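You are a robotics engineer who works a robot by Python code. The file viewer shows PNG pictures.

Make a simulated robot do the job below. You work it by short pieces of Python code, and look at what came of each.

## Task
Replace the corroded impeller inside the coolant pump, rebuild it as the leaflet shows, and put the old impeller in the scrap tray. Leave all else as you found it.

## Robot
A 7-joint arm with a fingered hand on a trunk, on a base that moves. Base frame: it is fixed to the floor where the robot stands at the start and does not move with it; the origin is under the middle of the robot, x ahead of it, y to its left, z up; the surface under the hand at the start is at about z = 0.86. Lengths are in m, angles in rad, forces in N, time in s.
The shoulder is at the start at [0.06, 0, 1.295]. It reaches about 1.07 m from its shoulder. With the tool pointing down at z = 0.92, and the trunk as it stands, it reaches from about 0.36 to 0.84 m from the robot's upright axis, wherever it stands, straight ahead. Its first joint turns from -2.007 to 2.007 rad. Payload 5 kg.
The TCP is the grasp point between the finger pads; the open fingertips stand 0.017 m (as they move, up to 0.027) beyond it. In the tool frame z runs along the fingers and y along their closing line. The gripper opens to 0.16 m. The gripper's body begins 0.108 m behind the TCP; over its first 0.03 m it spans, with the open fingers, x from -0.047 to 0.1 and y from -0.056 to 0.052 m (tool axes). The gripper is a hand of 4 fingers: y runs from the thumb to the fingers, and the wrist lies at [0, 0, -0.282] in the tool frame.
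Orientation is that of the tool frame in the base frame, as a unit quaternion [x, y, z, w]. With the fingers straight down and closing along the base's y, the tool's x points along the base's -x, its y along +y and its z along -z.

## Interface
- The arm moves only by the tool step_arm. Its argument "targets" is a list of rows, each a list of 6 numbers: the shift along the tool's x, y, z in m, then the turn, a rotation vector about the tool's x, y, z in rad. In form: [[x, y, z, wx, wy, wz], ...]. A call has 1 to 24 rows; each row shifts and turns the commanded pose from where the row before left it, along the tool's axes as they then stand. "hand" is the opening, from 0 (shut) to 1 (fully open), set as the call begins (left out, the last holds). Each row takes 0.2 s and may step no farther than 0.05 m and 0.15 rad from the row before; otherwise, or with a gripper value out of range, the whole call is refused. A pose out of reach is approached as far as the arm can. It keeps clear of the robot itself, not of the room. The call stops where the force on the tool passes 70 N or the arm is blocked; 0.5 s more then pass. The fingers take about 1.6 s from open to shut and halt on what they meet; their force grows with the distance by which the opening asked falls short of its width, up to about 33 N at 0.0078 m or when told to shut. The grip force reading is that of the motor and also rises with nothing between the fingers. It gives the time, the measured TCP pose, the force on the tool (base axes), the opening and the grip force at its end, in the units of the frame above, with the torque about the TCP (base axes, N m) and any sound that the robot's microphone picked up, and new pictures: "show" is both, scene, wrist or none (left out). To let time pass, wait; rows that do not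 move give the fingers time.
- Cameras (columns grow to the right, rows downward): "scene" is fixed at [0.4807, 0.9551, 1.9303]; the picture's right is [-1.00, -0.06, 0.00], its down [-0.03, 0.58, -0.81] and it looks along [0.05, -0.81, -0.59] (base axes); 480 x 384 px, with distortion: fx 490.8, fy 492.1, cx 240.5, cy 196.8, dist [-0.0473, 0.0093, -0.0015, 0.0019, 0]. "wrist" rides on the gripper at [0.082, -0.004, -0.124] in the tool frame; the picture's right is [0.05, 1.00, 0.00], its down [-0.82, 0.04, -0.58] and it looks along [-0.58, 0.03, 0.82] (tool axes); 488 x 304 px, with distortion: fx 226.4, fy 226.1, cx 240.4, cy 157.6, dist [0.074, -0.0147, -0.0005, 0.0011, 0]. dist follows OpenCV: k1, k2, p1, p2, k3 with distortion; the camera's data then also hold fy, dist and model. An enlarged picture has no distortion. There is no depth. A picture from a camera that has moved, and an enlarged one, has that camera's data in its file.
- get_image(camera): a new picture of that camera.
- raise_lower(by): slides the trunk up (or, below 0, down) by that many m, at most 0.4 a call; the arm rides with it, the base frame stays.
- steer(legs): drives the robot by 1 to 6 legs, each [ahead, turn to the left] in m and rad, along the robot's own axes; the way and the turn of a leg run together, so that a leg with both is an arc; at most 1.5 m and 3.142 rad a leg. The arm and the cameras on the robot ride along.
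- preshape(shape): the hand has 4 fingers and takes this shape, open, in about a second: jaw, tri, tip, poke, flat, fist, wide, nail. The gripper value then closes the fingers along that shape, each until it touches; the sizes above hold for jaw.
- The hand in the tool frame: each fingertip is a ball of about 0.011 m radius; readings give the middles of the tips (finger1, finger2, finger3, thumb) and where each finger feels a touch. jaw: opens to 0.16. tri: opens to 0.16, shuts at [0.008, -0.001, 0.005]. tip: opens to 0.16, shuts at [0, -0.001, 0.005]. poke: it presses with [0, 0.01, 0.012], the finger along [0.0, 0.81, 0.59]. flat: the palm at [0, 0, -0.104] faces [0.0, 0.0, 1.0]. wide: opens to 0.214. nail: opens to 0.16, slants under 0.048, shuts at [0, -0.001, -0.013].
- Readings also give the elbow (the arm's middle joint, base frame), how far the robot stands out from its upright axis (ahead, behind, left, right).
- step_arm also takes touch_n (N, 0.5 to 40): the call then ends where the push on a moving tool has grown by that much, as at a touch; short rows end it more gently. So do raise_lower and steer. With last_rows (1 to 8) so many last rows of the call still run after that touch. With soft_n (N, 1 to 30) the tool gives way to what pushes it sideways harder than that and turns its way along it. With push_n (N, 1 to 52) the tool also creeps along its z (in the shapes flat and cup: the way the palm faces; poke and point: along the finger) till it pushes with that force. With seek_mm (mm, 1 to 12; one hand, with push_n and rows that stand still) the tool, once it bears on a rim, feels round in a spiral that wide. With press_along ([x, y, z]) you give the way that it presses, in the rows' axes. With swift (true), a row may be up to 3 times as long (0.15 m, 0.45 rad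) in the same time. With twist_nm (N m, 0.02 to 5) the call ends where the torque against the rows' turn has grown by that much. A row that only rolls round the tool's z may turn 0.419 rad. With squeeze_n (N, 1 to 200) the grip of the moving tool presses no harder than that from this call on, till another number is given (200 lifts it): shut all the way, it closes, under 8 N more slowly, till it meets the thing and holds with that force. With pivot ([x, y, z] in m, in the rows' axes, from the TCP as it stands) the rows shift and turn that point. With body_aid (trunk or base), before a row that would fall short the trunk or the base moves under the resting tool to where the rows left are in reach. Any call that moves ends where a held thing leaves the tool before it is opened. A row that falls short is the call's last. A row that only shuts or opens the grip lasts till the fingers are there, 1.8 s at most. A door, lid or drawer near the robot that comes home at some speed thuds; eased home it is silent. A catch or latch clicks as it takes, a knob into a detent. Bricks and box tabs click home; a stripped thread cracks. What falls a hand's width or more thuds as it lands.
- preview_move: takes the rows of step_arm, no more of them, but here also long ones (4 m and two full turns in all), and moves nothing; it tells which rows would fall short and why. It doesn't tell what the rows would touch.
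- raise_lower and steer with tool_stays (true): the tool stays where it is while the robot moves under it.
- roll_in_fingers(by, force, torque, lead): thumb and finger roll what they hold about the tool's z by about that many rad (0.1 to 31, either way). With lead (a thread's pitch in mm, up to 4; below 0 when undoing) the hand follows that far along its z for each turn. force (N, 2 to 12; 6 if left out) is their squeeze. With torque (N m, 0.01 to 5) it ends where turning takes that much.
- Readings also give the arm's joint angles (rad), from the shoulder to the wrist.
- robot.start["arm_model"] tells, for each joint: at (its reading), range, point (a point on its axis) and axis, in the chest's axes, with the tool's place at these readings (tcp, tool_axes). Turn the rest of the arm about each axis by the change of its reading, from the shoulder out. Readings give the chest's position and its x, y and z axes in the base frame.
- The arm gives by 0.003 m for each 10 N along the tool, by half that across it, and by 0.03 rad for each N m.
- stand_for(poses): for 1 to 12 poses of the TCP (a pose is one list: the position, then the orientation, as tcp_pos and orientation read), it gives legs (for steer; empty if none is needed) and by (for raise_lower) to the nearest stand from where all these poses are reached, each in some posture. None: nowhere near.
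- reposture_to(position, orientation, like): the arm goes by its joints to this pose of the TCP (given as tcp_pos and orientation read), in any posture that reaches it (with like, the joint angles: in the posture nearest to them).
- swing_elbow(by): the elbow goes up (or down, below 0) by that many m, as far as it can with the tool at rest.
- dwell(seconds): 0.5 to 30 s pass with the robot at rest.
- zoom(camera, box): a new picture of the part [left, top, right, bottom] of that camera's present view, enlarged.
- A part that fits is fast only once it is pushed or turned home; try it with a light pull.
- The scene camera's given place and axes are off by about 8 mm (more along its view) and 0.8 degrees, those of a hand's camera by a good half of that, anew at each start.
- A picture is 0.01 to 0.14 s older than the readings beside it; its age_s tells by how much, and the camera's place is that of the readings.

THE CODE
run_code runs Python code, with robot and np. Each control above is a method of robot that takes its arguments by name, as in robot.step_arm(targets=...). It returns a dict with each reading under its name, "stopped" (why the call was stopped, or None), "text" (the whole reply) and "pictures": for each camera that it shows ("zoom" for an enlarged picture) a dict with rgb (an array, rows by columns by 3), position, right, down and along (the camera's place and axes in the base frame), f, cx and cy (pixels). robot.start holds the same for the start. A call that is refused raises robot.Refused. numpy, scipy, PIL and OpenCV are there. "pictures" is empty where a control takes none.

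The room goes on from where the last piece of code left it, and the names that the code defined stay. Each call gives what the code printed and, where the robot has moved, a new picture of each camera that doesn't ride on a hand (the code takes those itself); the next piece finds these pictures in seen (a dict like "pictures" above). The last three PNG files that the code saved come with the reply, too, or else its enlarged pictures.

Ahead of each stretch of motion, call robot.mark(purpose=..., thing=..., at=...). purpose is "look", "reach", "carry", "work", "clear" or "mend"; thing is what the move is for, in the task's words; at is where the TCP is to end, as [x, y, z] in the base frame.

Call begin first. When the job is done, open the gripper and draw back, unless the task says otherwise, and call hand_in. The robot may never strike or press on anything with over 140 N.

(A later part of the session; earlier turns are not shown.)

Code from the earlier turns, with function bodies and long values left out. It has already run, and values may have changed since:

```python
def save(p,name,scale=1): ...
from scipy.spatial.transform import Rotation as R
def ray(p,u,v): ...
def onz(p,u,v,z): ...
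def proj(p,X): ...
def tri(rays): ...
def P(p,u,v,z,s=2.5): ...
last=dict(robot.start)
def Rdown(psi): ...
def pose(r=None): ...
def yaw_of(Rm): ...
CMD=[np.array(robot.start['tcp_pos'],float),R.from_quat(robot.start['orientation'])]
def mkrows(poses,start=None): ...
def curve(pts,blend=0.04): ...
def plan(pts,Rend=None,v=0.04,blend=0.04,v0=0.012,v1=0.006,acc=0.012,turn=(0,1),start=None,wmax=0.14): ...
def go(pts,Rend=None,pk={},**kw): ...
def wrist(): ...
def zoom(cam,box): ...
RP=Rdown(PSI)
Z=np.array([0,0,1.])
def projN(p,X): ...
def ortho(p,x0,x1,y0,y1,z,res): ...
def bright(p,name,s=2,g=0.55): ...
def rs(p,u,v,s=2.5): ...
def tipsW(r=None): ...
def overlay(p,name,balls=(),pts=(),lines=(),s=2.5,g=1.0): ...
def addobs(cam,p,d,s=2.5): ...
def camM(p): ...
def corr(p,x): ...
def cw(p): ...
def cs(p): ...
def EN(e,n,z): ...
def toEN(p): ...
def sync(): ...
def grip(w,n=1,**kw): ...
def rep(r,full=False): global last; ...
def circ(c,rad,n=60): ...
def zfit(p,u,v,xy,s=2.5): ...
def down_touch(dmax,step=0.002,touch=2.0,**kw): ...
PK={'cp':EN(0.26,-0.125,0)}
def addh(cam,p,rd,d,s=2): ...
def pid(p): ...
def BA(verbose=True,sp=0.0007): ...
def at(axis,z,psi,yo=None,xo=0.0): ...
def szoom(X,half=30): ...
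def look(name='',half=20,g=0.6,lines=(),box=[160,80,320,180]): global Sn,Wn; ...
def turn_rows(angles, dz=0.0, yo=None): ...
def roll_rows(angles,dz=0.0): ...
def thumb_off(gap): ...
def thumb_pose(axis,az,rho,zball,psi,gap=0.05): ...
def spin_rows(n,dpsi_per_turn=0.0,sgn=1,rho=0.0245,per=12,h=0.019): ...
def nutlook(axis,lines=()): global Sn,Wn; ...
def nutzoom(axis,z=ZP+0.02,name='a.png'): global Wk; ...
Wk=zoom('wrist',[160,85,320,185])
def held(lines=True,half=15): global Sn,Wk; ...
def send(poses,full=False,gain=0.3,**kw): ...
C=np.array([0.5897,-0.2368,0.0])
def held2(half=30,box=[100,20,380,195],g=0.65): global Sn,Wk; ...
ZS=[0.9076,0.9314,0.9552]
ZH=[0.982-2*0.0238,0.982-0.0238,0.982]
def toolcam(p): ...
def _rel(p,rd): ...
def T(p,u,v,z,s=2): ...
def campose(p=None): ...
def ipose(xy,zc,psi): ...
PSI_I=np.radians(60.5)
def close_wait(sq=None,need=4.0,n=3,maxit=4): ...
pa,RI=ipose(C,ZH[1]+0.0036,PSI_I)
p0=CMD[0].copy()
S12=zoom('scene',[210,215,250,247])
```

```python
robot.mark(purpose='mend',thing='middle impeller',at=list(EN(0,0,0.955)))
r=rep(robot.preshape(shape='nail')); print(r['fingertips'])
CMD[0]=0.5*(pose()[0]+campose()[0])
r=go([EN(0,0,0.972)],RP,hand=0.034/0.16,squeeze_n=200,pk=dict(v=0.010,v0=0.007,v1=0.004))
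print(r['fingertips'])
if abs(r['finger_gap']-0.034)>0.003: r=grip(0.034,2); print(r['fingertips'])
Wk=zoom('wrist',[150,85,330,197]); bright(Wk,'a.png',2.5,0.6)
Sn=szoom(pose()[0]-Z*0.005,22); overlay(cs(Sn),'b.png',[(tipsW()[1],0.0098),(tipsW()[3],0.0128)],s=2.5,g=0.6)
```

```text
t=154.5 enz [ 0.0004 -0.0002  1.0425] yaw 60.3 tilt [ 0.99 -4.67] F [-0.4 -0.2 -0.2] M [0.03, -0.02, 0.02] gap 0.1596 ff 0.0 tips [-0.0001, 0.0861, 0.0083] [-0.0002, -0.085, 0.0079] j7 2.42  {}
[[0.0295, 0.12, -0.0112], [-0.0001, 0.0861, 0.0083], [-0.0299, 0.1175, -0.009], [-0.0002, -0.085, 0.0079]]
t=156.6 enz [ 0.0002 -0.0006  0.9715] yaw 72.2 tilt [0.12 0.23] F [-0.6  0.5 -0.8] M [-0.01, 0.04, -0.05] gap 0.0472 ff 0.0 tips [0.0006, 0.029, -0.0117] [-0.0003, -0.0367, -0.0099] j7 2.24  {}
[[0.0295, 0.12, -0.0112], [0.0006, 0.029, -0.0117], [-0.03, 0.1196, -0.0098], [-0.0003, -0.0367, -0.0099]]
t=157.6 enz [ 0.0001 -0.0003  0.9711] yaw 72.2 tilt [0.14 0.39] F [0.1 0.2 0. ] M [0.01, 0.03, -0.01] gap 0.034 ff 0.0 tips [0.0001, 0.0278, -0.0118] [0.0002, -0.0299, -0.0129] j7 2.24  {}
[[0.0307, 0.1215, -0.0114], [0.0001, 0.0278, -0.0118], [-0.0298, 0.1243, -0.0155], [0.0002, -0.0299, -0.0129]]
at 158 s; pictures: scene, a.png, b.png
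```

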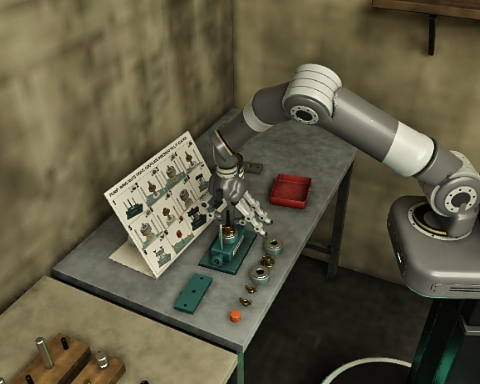

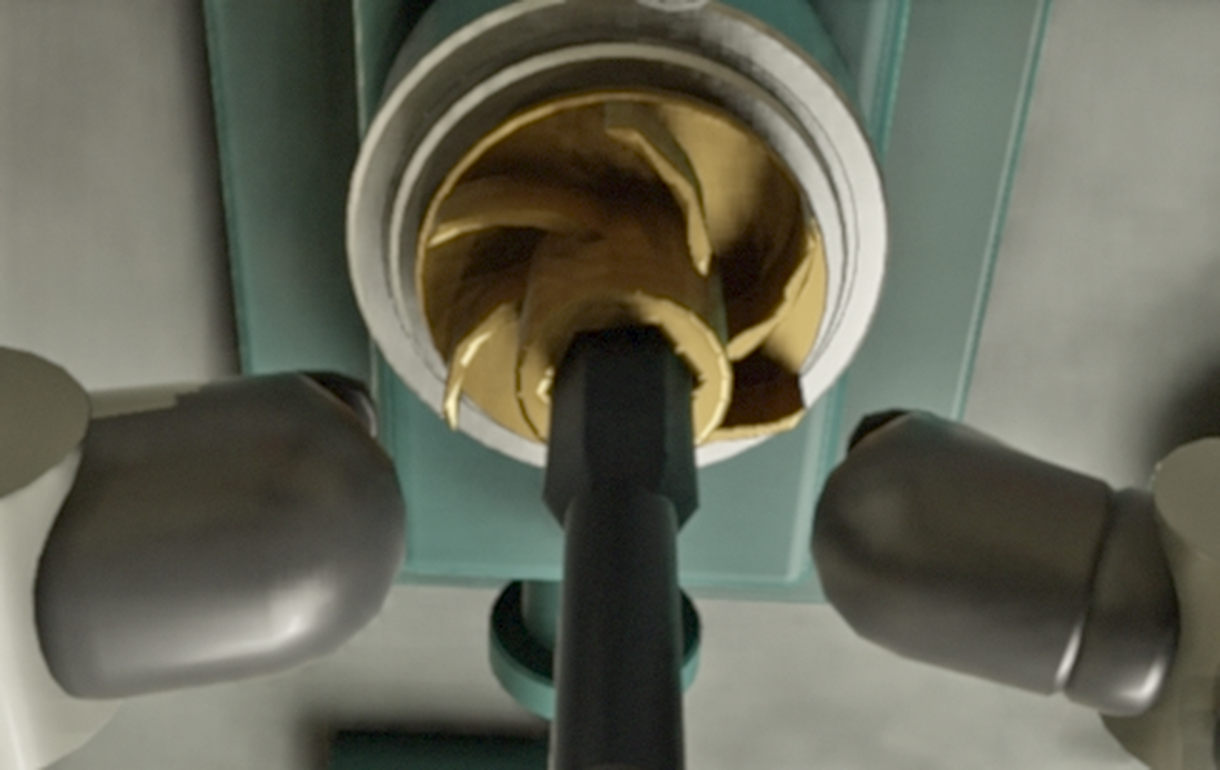

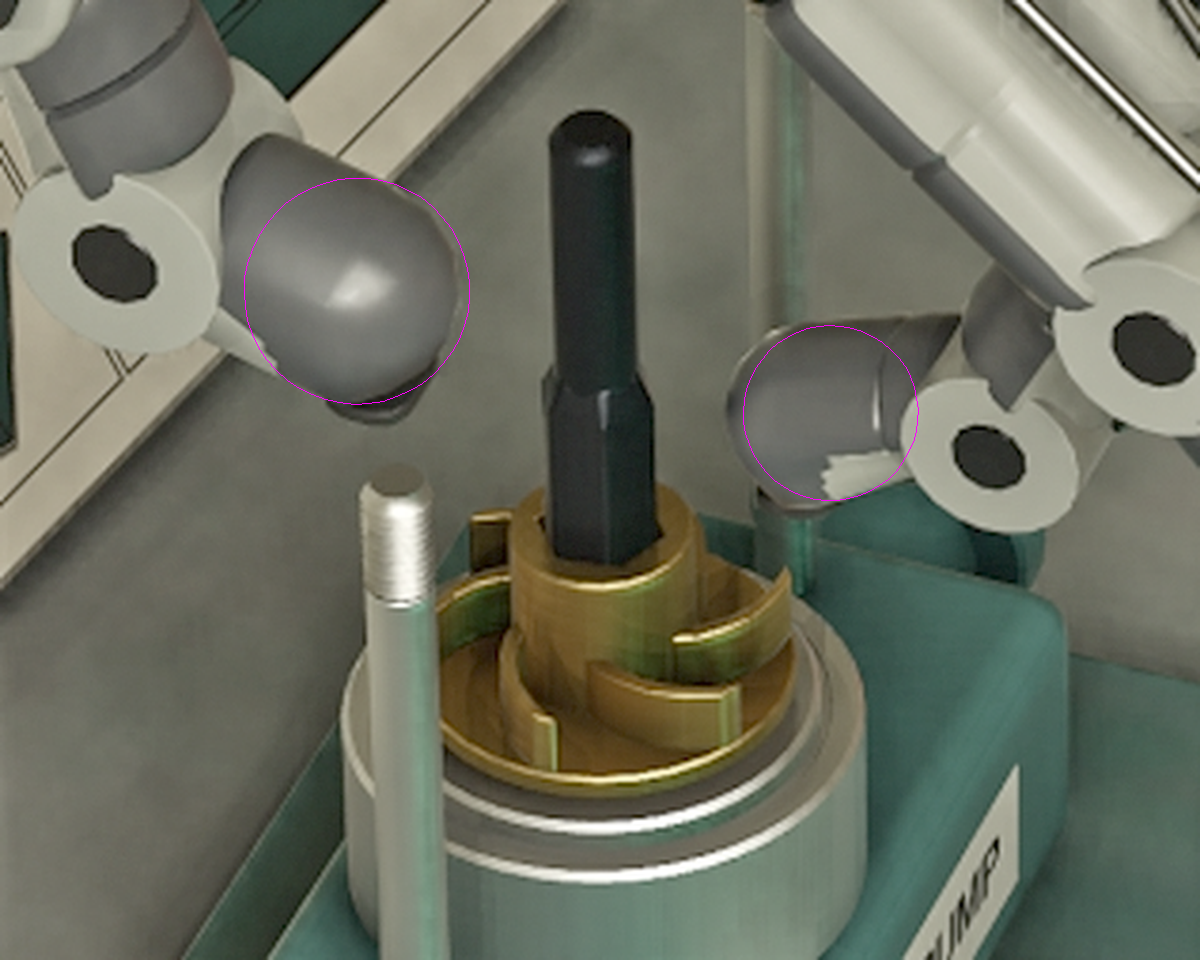

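```python
def Tx0(p,u,v,s=2.5,x=0.0):
    o,d=rs(toolcam(p),u,v,s); return o+d*(x-o[0])/d[0]
print('thumb nail',Tx0(Wk,377,415),'thumb front',Tx0(Wk,405,520),'finger nail',Tx0(Wk,851,442),'finger front',Tx0(Wk,812,525))
Wt=zoom('wrist',[180,125,240,165]); bright(Wt,'a.png',2,0.45)
Wf=zoom('wrist',[255,130,315,170]); bright(Wf,'b.png',2,0.45)
St=szoom(pose()[0]+Z*0.008,13); bright(St,'c.png',2.5,0.5)
```

```text
thumb nail [ 0.     -0.0219  0.0052] thumb front [ 0.     -0.0175 -0.0111] finger nail [0.     0.0225 0.0039] finger front [ 0.      0.0174 -0.0095]
at 158 s; pictures: a.png, b.png, c.png
```

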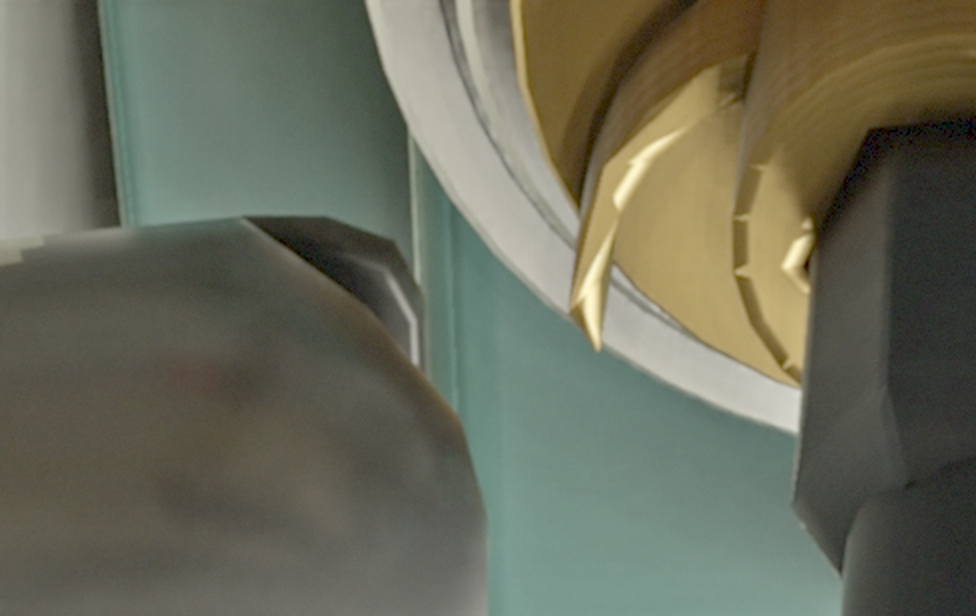

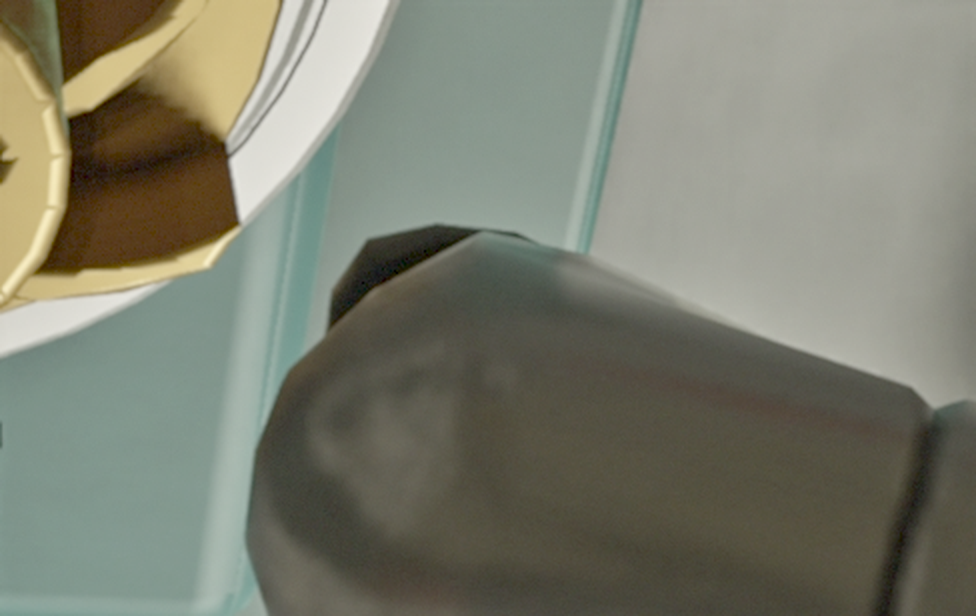

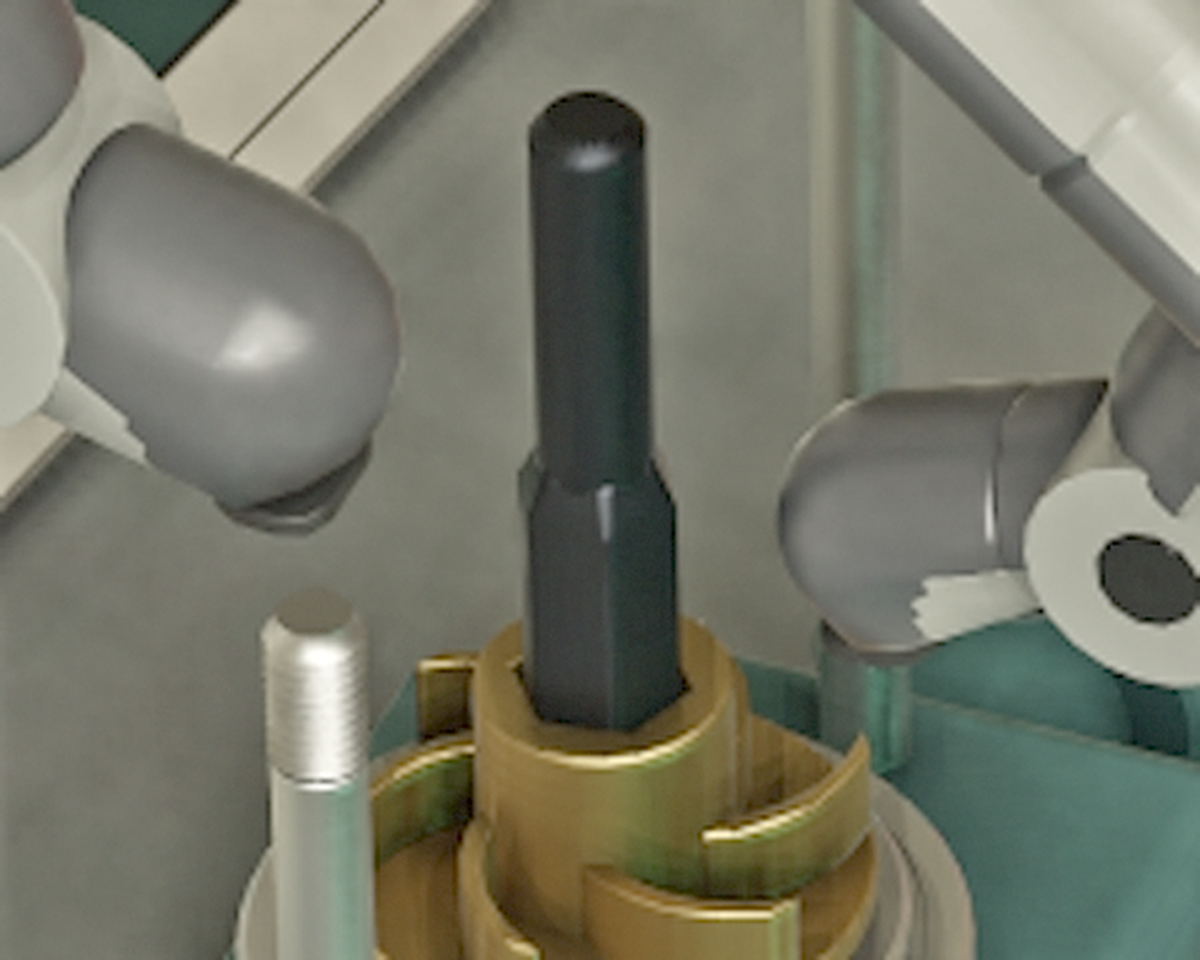

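```python
ZV=[h-0.0108 for h in ZH]
def ang(X): d=toEN(X); return round(float(np.hypot(*d[:2])),4),round(float(np.degrees(np.arctan2(d[1],d[0]))),1)
print([ang(P(cw(Wk),u,v,ZV[1])) for u,v in [(453,428),(802,416),(430,243),(816,230),(607,128)]])
print([ang(P(cs(Sn),u,v,ZV[1])) for u,v in [(551,716),(735,687),(786,568),(473,518)]])
```

```text
[(0.023, 54.5), (0.0215, -62.3), (0.0225, 112.9), (0.0216, -123.8), (0.022, 171.1)]
[(0.0212, -5.3), (0.0216, -65.1), (0.0215, -126.3), (0.0216, 113.7)]
at 158 s; pictures: none, as the robot has not moved
```

```python
r=rep(robot.preshape(shape='tip'))
PSI_V=np.radians(47.4); RV=Rdown(PSI_V)
r=go([EN(0,0,ZV[1]+0.0058)],RV,hand=0.058/0.16,squeeze_n=200,pk=dict(v=0.004,v0=0.004,v1=0.003,wmax=0.07))
if abs(r['finger_gap']-0.058)>0.008: r=grip(0.058,2)
def vlook():
    global Wk,Sn
    Wk=zoom('wrist',[150,65,330,177]); q=toolcam(Wk)
    overlay(q,'a.png',lines=[[np.array([0,y,0.0058]) for y in (-0.035,0.035)]],s=2.5,g=0.6)
    Sn=szoom(pose()[0]-Z*0.005,22); bright(Sn,'b.png',2.5,0.6)
vlook(); print('cam-derived',toEN(campose(Wk)[0]),'cmd',toEN(CMD[0]))
```

```text
t=158.5 enz [ 0.0001 -0.0003  0.9711] yaw 72.2 tilt [0.14 0.39] F [-0.7  0.1 -0.4] M [-0.01, -0.03, -0.04] gap 0.1602 ff 0.1 tips [0.0003, 0.0904, 0.0077] [0.001, -0.0897, 0.0058] j7 2.24  {}
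t=160.4 enz [-0.0015  0.0003  0.953 ] yaw 47.6 tilt [-0.01  0.16] F [ 0.  -0.5  0.2] M [0.02, 0.03, 0.02] gap 0.064 ff 0.0 tips [-0.0006, 0.0409, 0.0061] [0.0001, -0.0481, 0.0039] j7 2.58  {}
cam-derived [-0.0006  0.0015  0.9532] cmd [-0.0004  0.0001  0.9531]
at 160 s; pictures: scene, a.png, b.png
```

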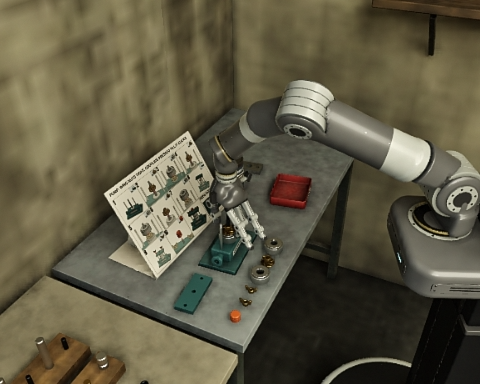

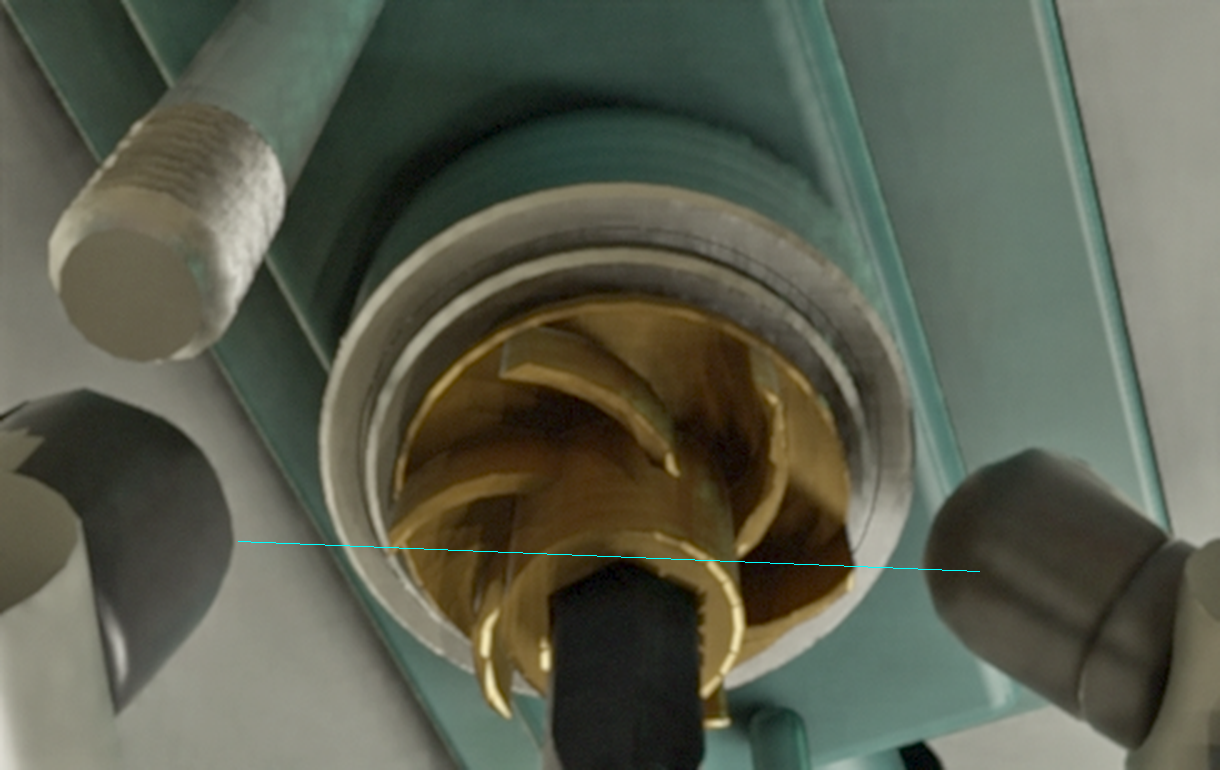

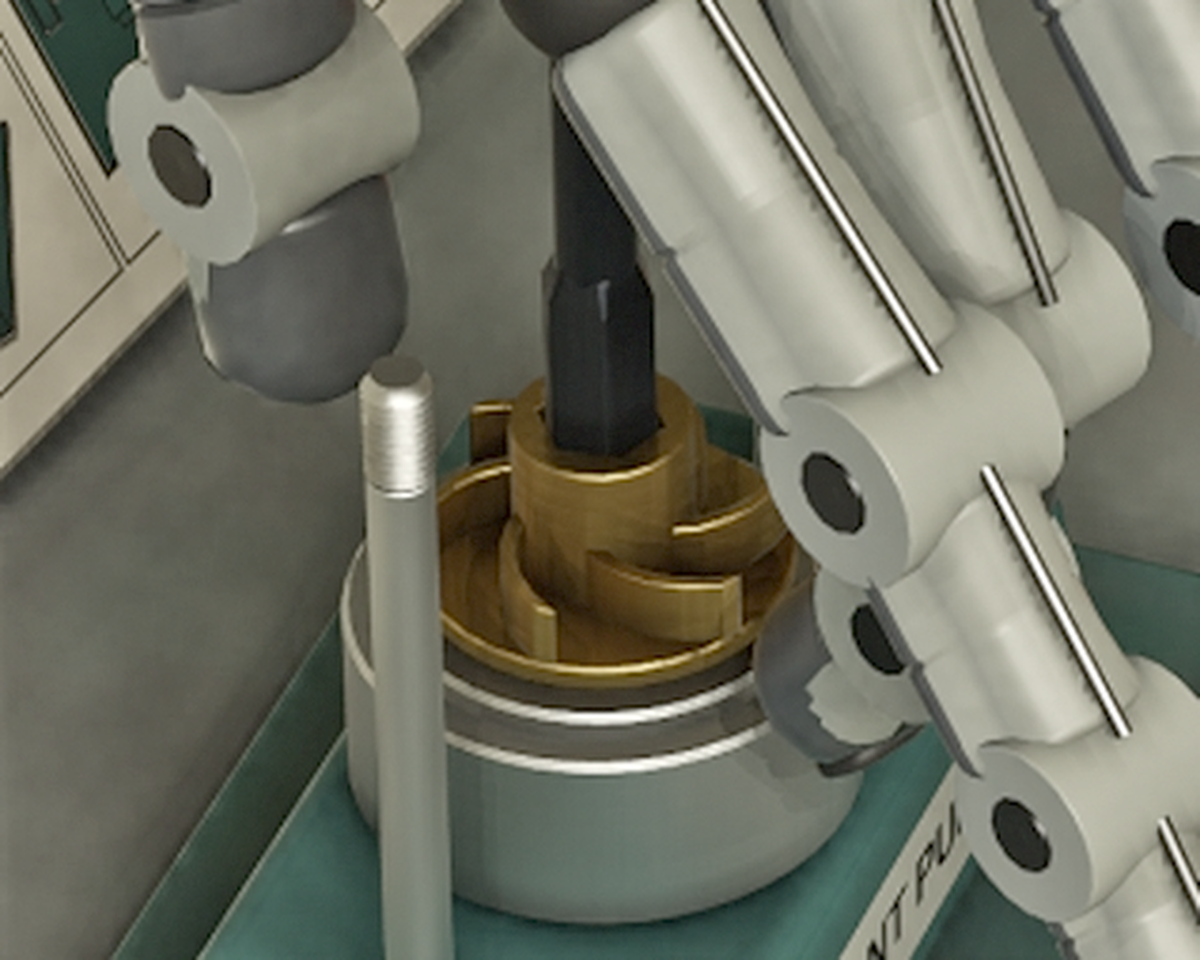

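```python
r=close_wait(12,need=8,n=3)
print(r['fingertips'])
vlook(); G_i2=dict(last); W_i2_on=Wk
```

```text
t=162.7 enz [-0.0004  0.0005  0.9537] yaw 47.6 tilt [0.15 0.17] F [-0.3  0.6  0.1] M [-0.02, -0.01, -0.04] gap 0.0396 ff 12.1 tips [-0.0005, 0.0308, 0.0066] [-0.0002, -0.0304, 0.0045] j7 2.58  {'touch': [None, [0.0012, 0.0225, 0.006], None, [-0.0026, -0.0212, 0.0036]]}
[[0.0301, 0.1023, 0.0018], [-0.0005, 0.0308, 0.0066], [-0.0298, 0.1018, 0.0011], [-0.0002, -0.0304, 0.0045]]
at 163 s; pictures: scene, a.png, b.png
```

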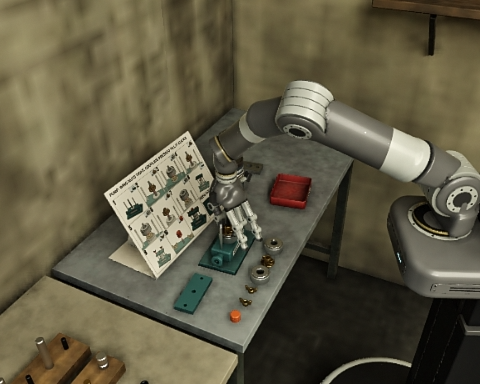

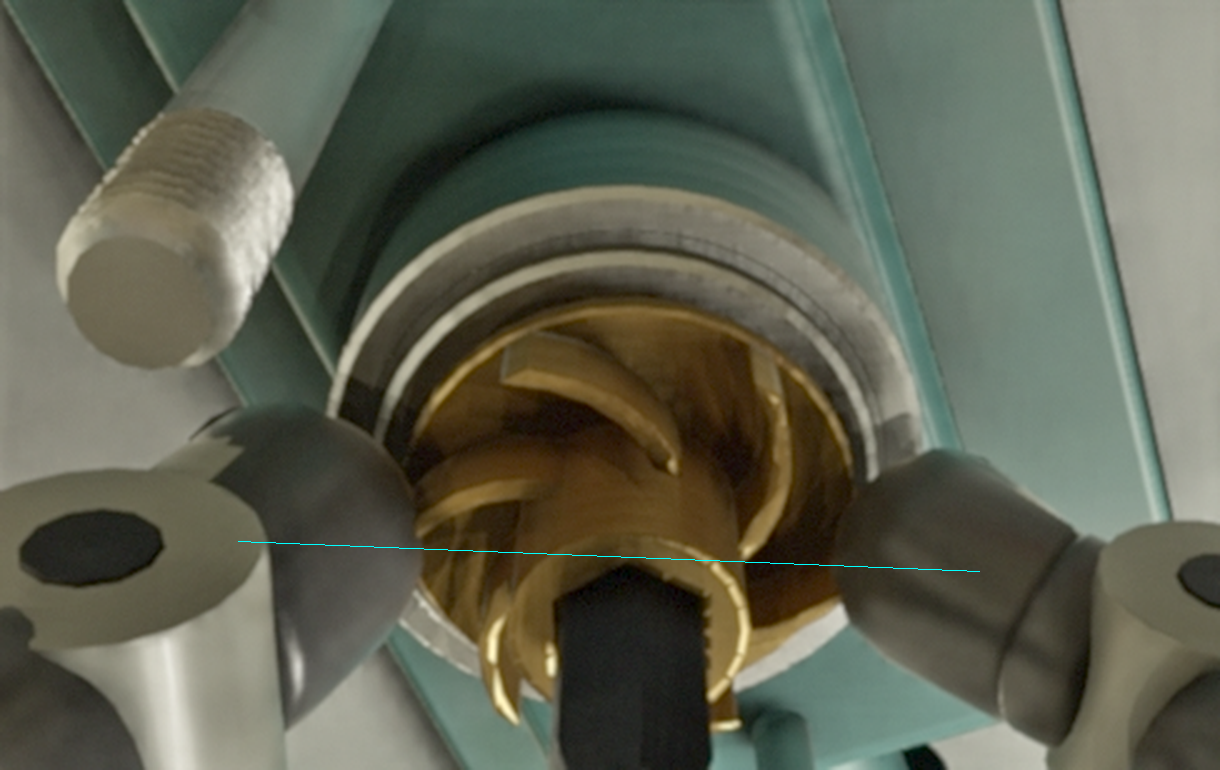

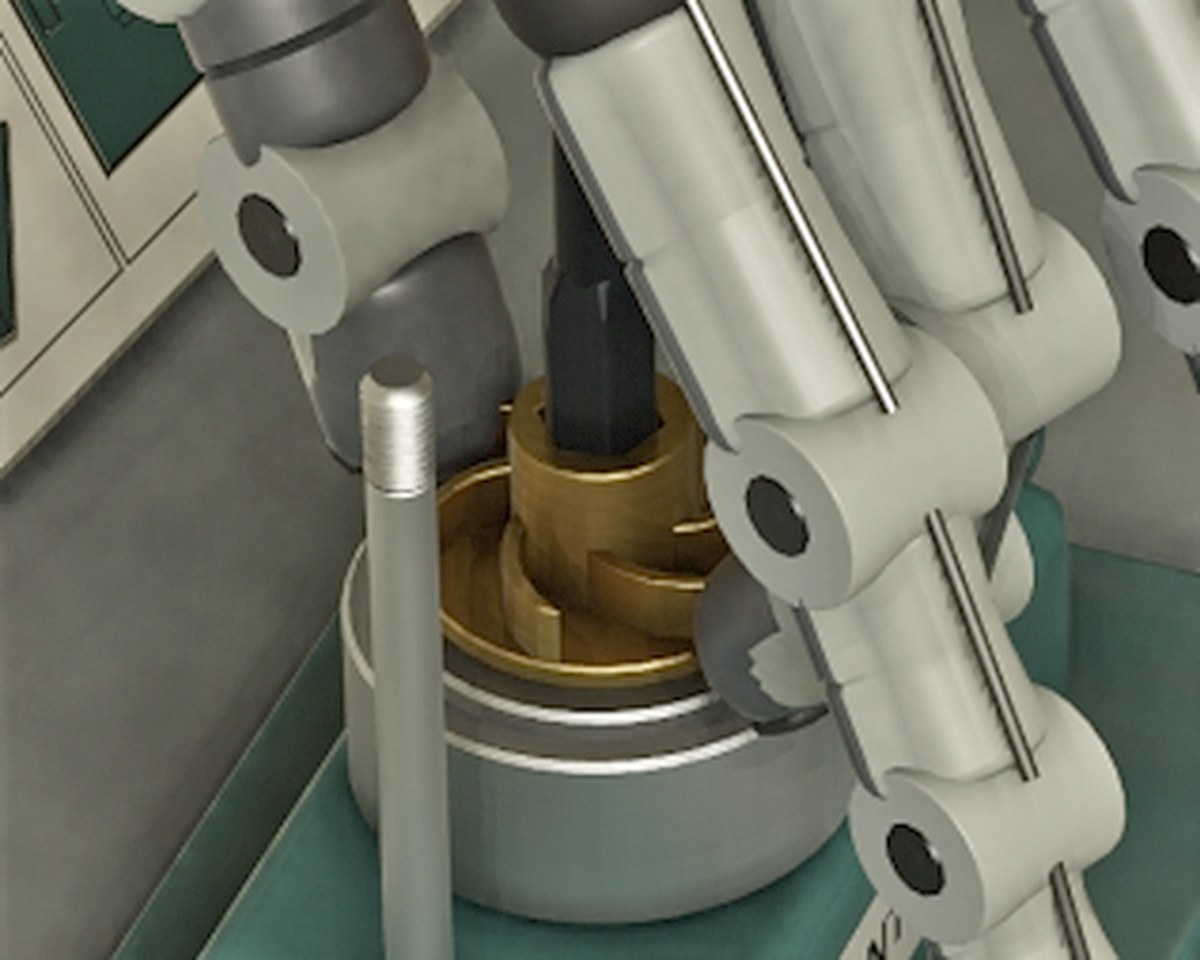

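```python
robot.mark(purpose='carry',thing='middle impeller',at=list(PK['c2']+Z*0.904))
p0=CMD[0].copy(); PSI_V=np.radians(41.4); RV=Rdown(PSI_V)
ds=np.cumsum([0.002,0.003,0.004]+[0.005]*7)
r=send([(p0+Z*d,Rdown(np.radians(47.4-6*min(1,(i+1)/3)))) for i,d in enumerate(ds)],gain=0,touch_n=8)
vlook()
```

```text
t=165.1 enz [-0.0007 -0.0007  0.9971] yaw 41.6 tilt [0. 0.] F [-0.6  1.5 -0.6] M [-0.05, -0.05, 0.0] gap 0.0386 ff 12.1 tips [-0.0005, 0.0308, 0.0066] [-0.0002, -0.0304, 0.0045] j7 2.67  {'touch': [None, [0.001, 0.0235, 0.0061], None, [-0.0015, -0.0195, 0.0044]]}
at 165 s; pictures: scene, a.png, b.png
```

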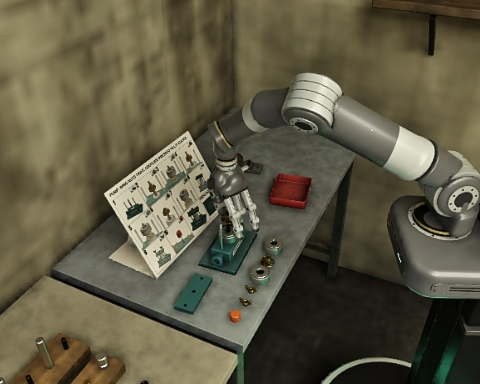

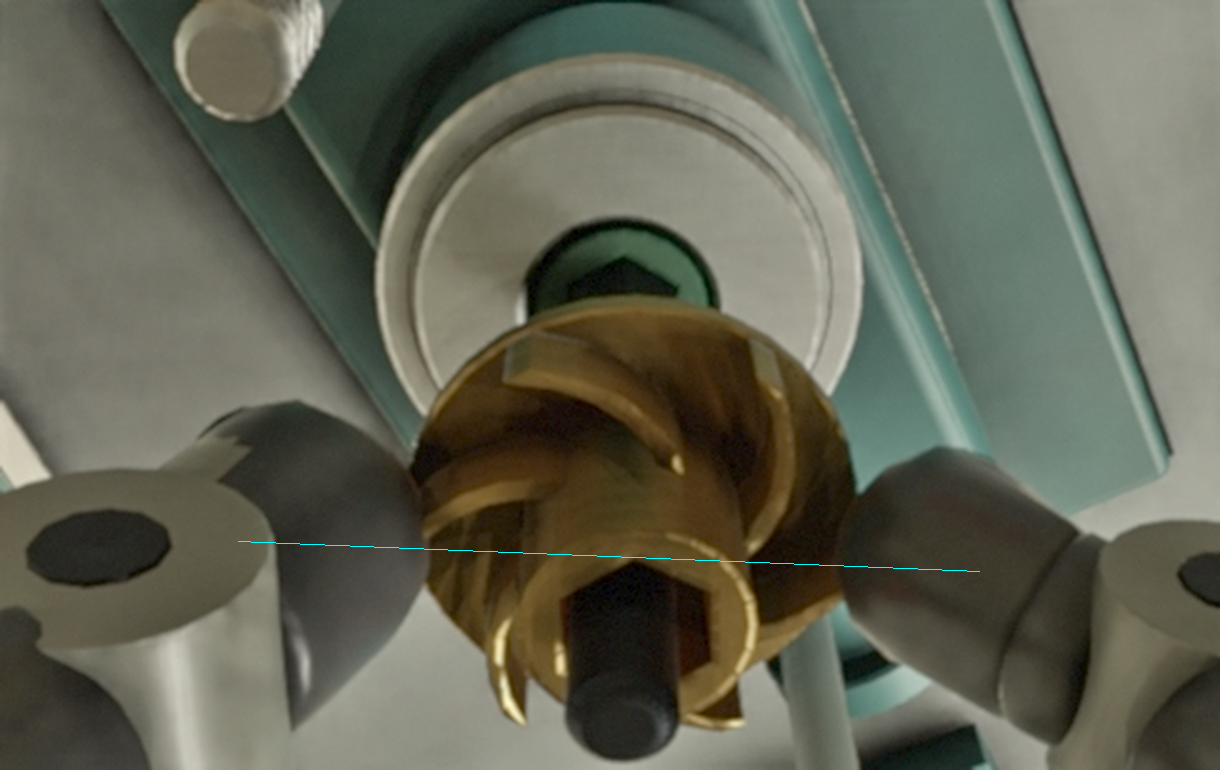

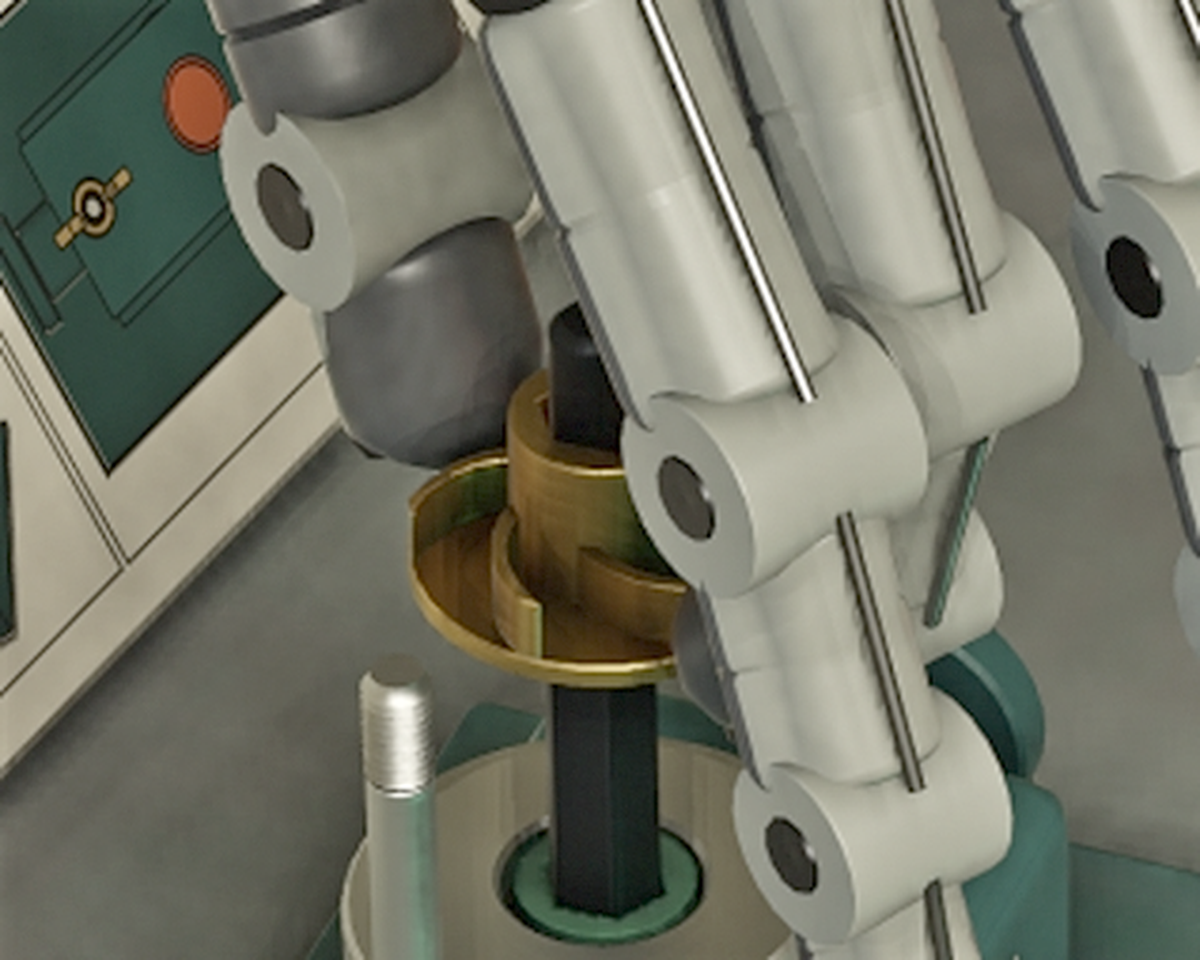

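```python
W_i2_up=Wk; G_i2_up=dict(last)
pa=PK['c2']+Z*0.9048
r=go([EN(-0.0004,0,1.064),PK['c2']+Z*1.045,pa],RV,pk=dict(blend=[0.02,0.06],v0=0.006,v1=0.003,acc=0.007))
vlook(); R_i2=dict(last); CMD_i2=(CMD[0].copy(),CMD[1])
```

```text
t=168.1 enz [-0.052  -0.1342  0.904 ] yaw 41.7 tilt [0.16 0.02] F [-0.2 -0.  -0.7] M [-0.04, -0.01, 0.02] gap 0.0376 ff 12.0 tips [-0.0005, 0.0308, 0.0066] [-0.001, -0.0291, 0.0037] j7 2.34  {'touch': [None, [0.0017, 0.0245, 0.0061], None, [-0.0017, -0.0198, 0.0046]]}
at 168 s; pictures: scene, a.png, b.png
```

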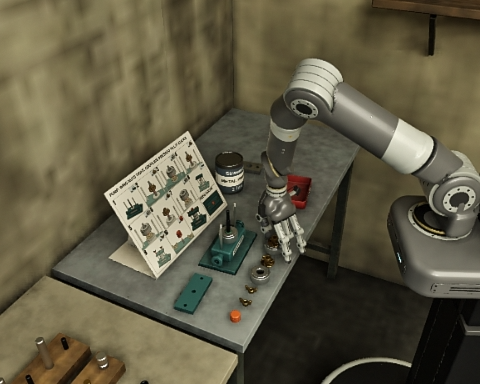

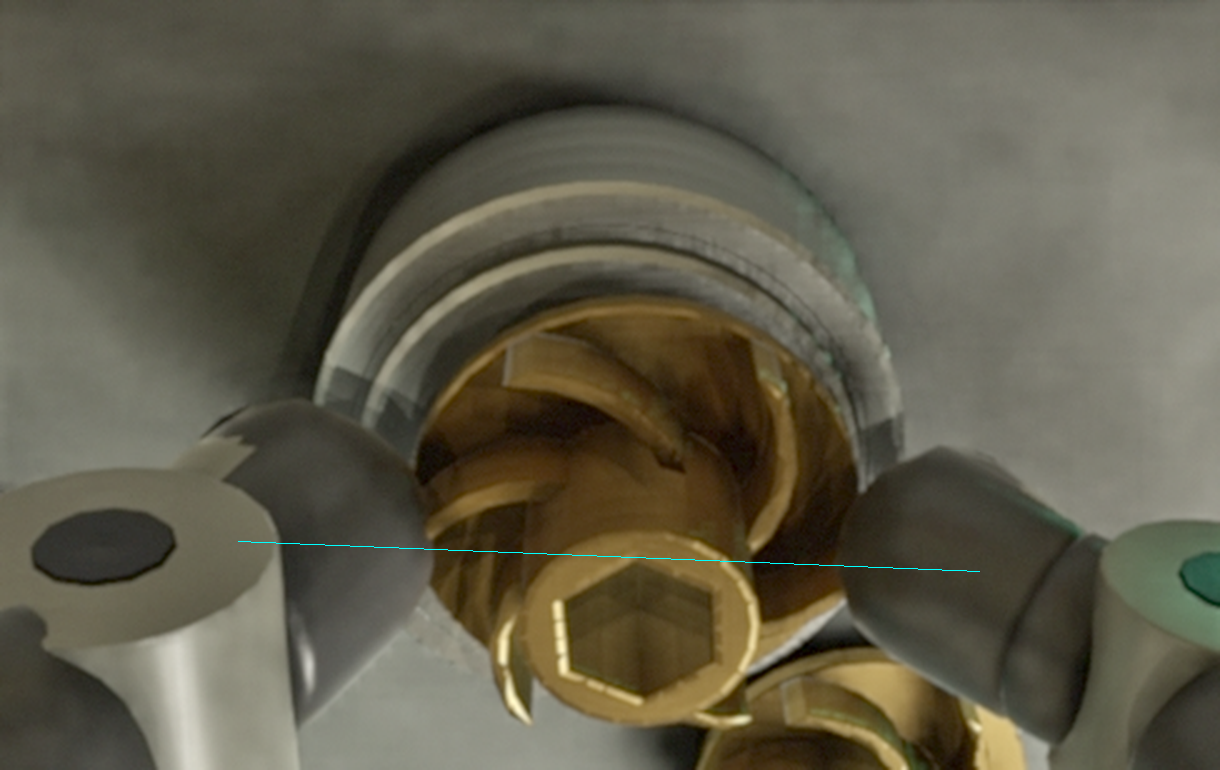

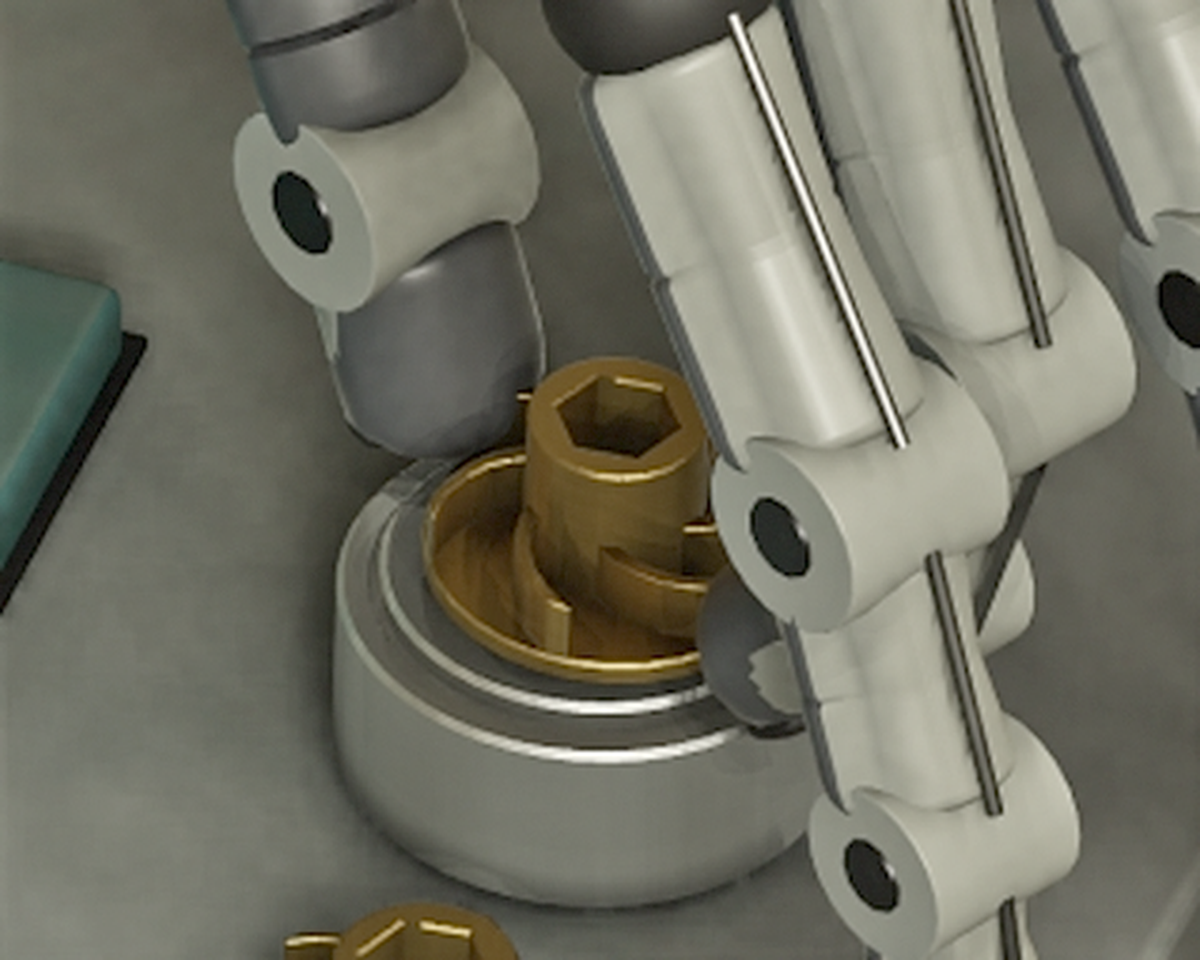

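```python
robot.mark(purpose='clear',thing='middle impeller',at=list(CMD[0]+Z*0.08))
r=grip(0.056,2)
Wp_i2=zoom('wrist',[150,65,330,177]); bright(Wp_i2,'c.png',2.5,0.6); R_i2r=dict(last)
robot.mark(purpose='reach',thing='lowest casing',at=list(EN(0,0,ZS[0]+0.0218)))
p0=CMD[0].copy()
r=go([p0+Z*0.125,EN(-0.012,-0.035,1.055),EN(0,0,1.045)],RP,pk=dict(blend=[0.07,0.04],turn=(0.2,1)))
r=rep(robot.preshape(shape='jaw'))
r=go([EN(0,0,ZS[0]+0.0218)],RP,hand=0.068/0.16,squeeze_n=200,pk=dict(v=0.022,v0=0.008,v1=0.004))
r=close_wait(14,need=11,n=5)
held2(); G_c1=dict(last); W_c1_on=Wk
```

```text
t=169.8 enz [-0.0514 -0.1359  0.905 ] yaw 41.6 tilt [0.07 0.09] F [ 0.1 -0.  -0.1] M [-0.05, -0.01, -0.04] gap 0.0545 ff 0.0 tips [-0.0007, 0.0379, 0.0071] [-0.0001, -0.04, 0.0043] j7 2.34  {}
t=172.0 enz [ 0.0009 -0.0011  1.0448] yaw 72.5 tilt [ 0.04 -0.25] F [ 0.5  0.2 -0.4] M [-0.02, -0.01, 0.03] gap 0.0545 ff 0.0 tips [-0.0007, 0.0379, 0.0071] [-0.0005, -0.0412, 0.0056] j7 2.25  {}
t=172.9 enz [ 0.0008 -0.0016  1.0451] yaw 72.4 tilt [0.18 0.14] F [ 0.2 -0.2  0. ] M [0.0, 0.0, -0.03] gap 0.1598 ff 0.0 tips [0.0002, 0.0898, 0.0071] [-0.0005, -0.0887, 0.0062] j7 2.25  {}
t=174.8 enz [-0.0004 -0.0006  0.9293] yaw 72.4 tilt [0.09 0.07] F [-0.1 -0.2  0.5] M [-0.02, 0.0, -0.03] gap 0.0695 ff 11.1 tips [0.0, 0.0431, 0.0064] [0.0, -0.0485, 0.0038] j7 2.22  {}
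t=176.5 enz [-0.0003 -0.0002  0.9294] yaw 72.4 tilt [0.09 0.07] F [0.2 0.1 0.1] M [-0.01, -0.01, -0.04] gap 0.0462 ff 14.5 tips [-0.0001, 0.0391, 0.0061] [0.0006, -0.0397, 0.0031] j7 2.22  {'touch': [[0.0238, 0.0189, 0.006], [-0.0001, 0.0302, 0.006], [-0.0223, 0.019, 0.0054], [0.0002, -0.0306, 0.0046]]}
at 177 s; pictures: scene, c.png, a.png, b.png
```

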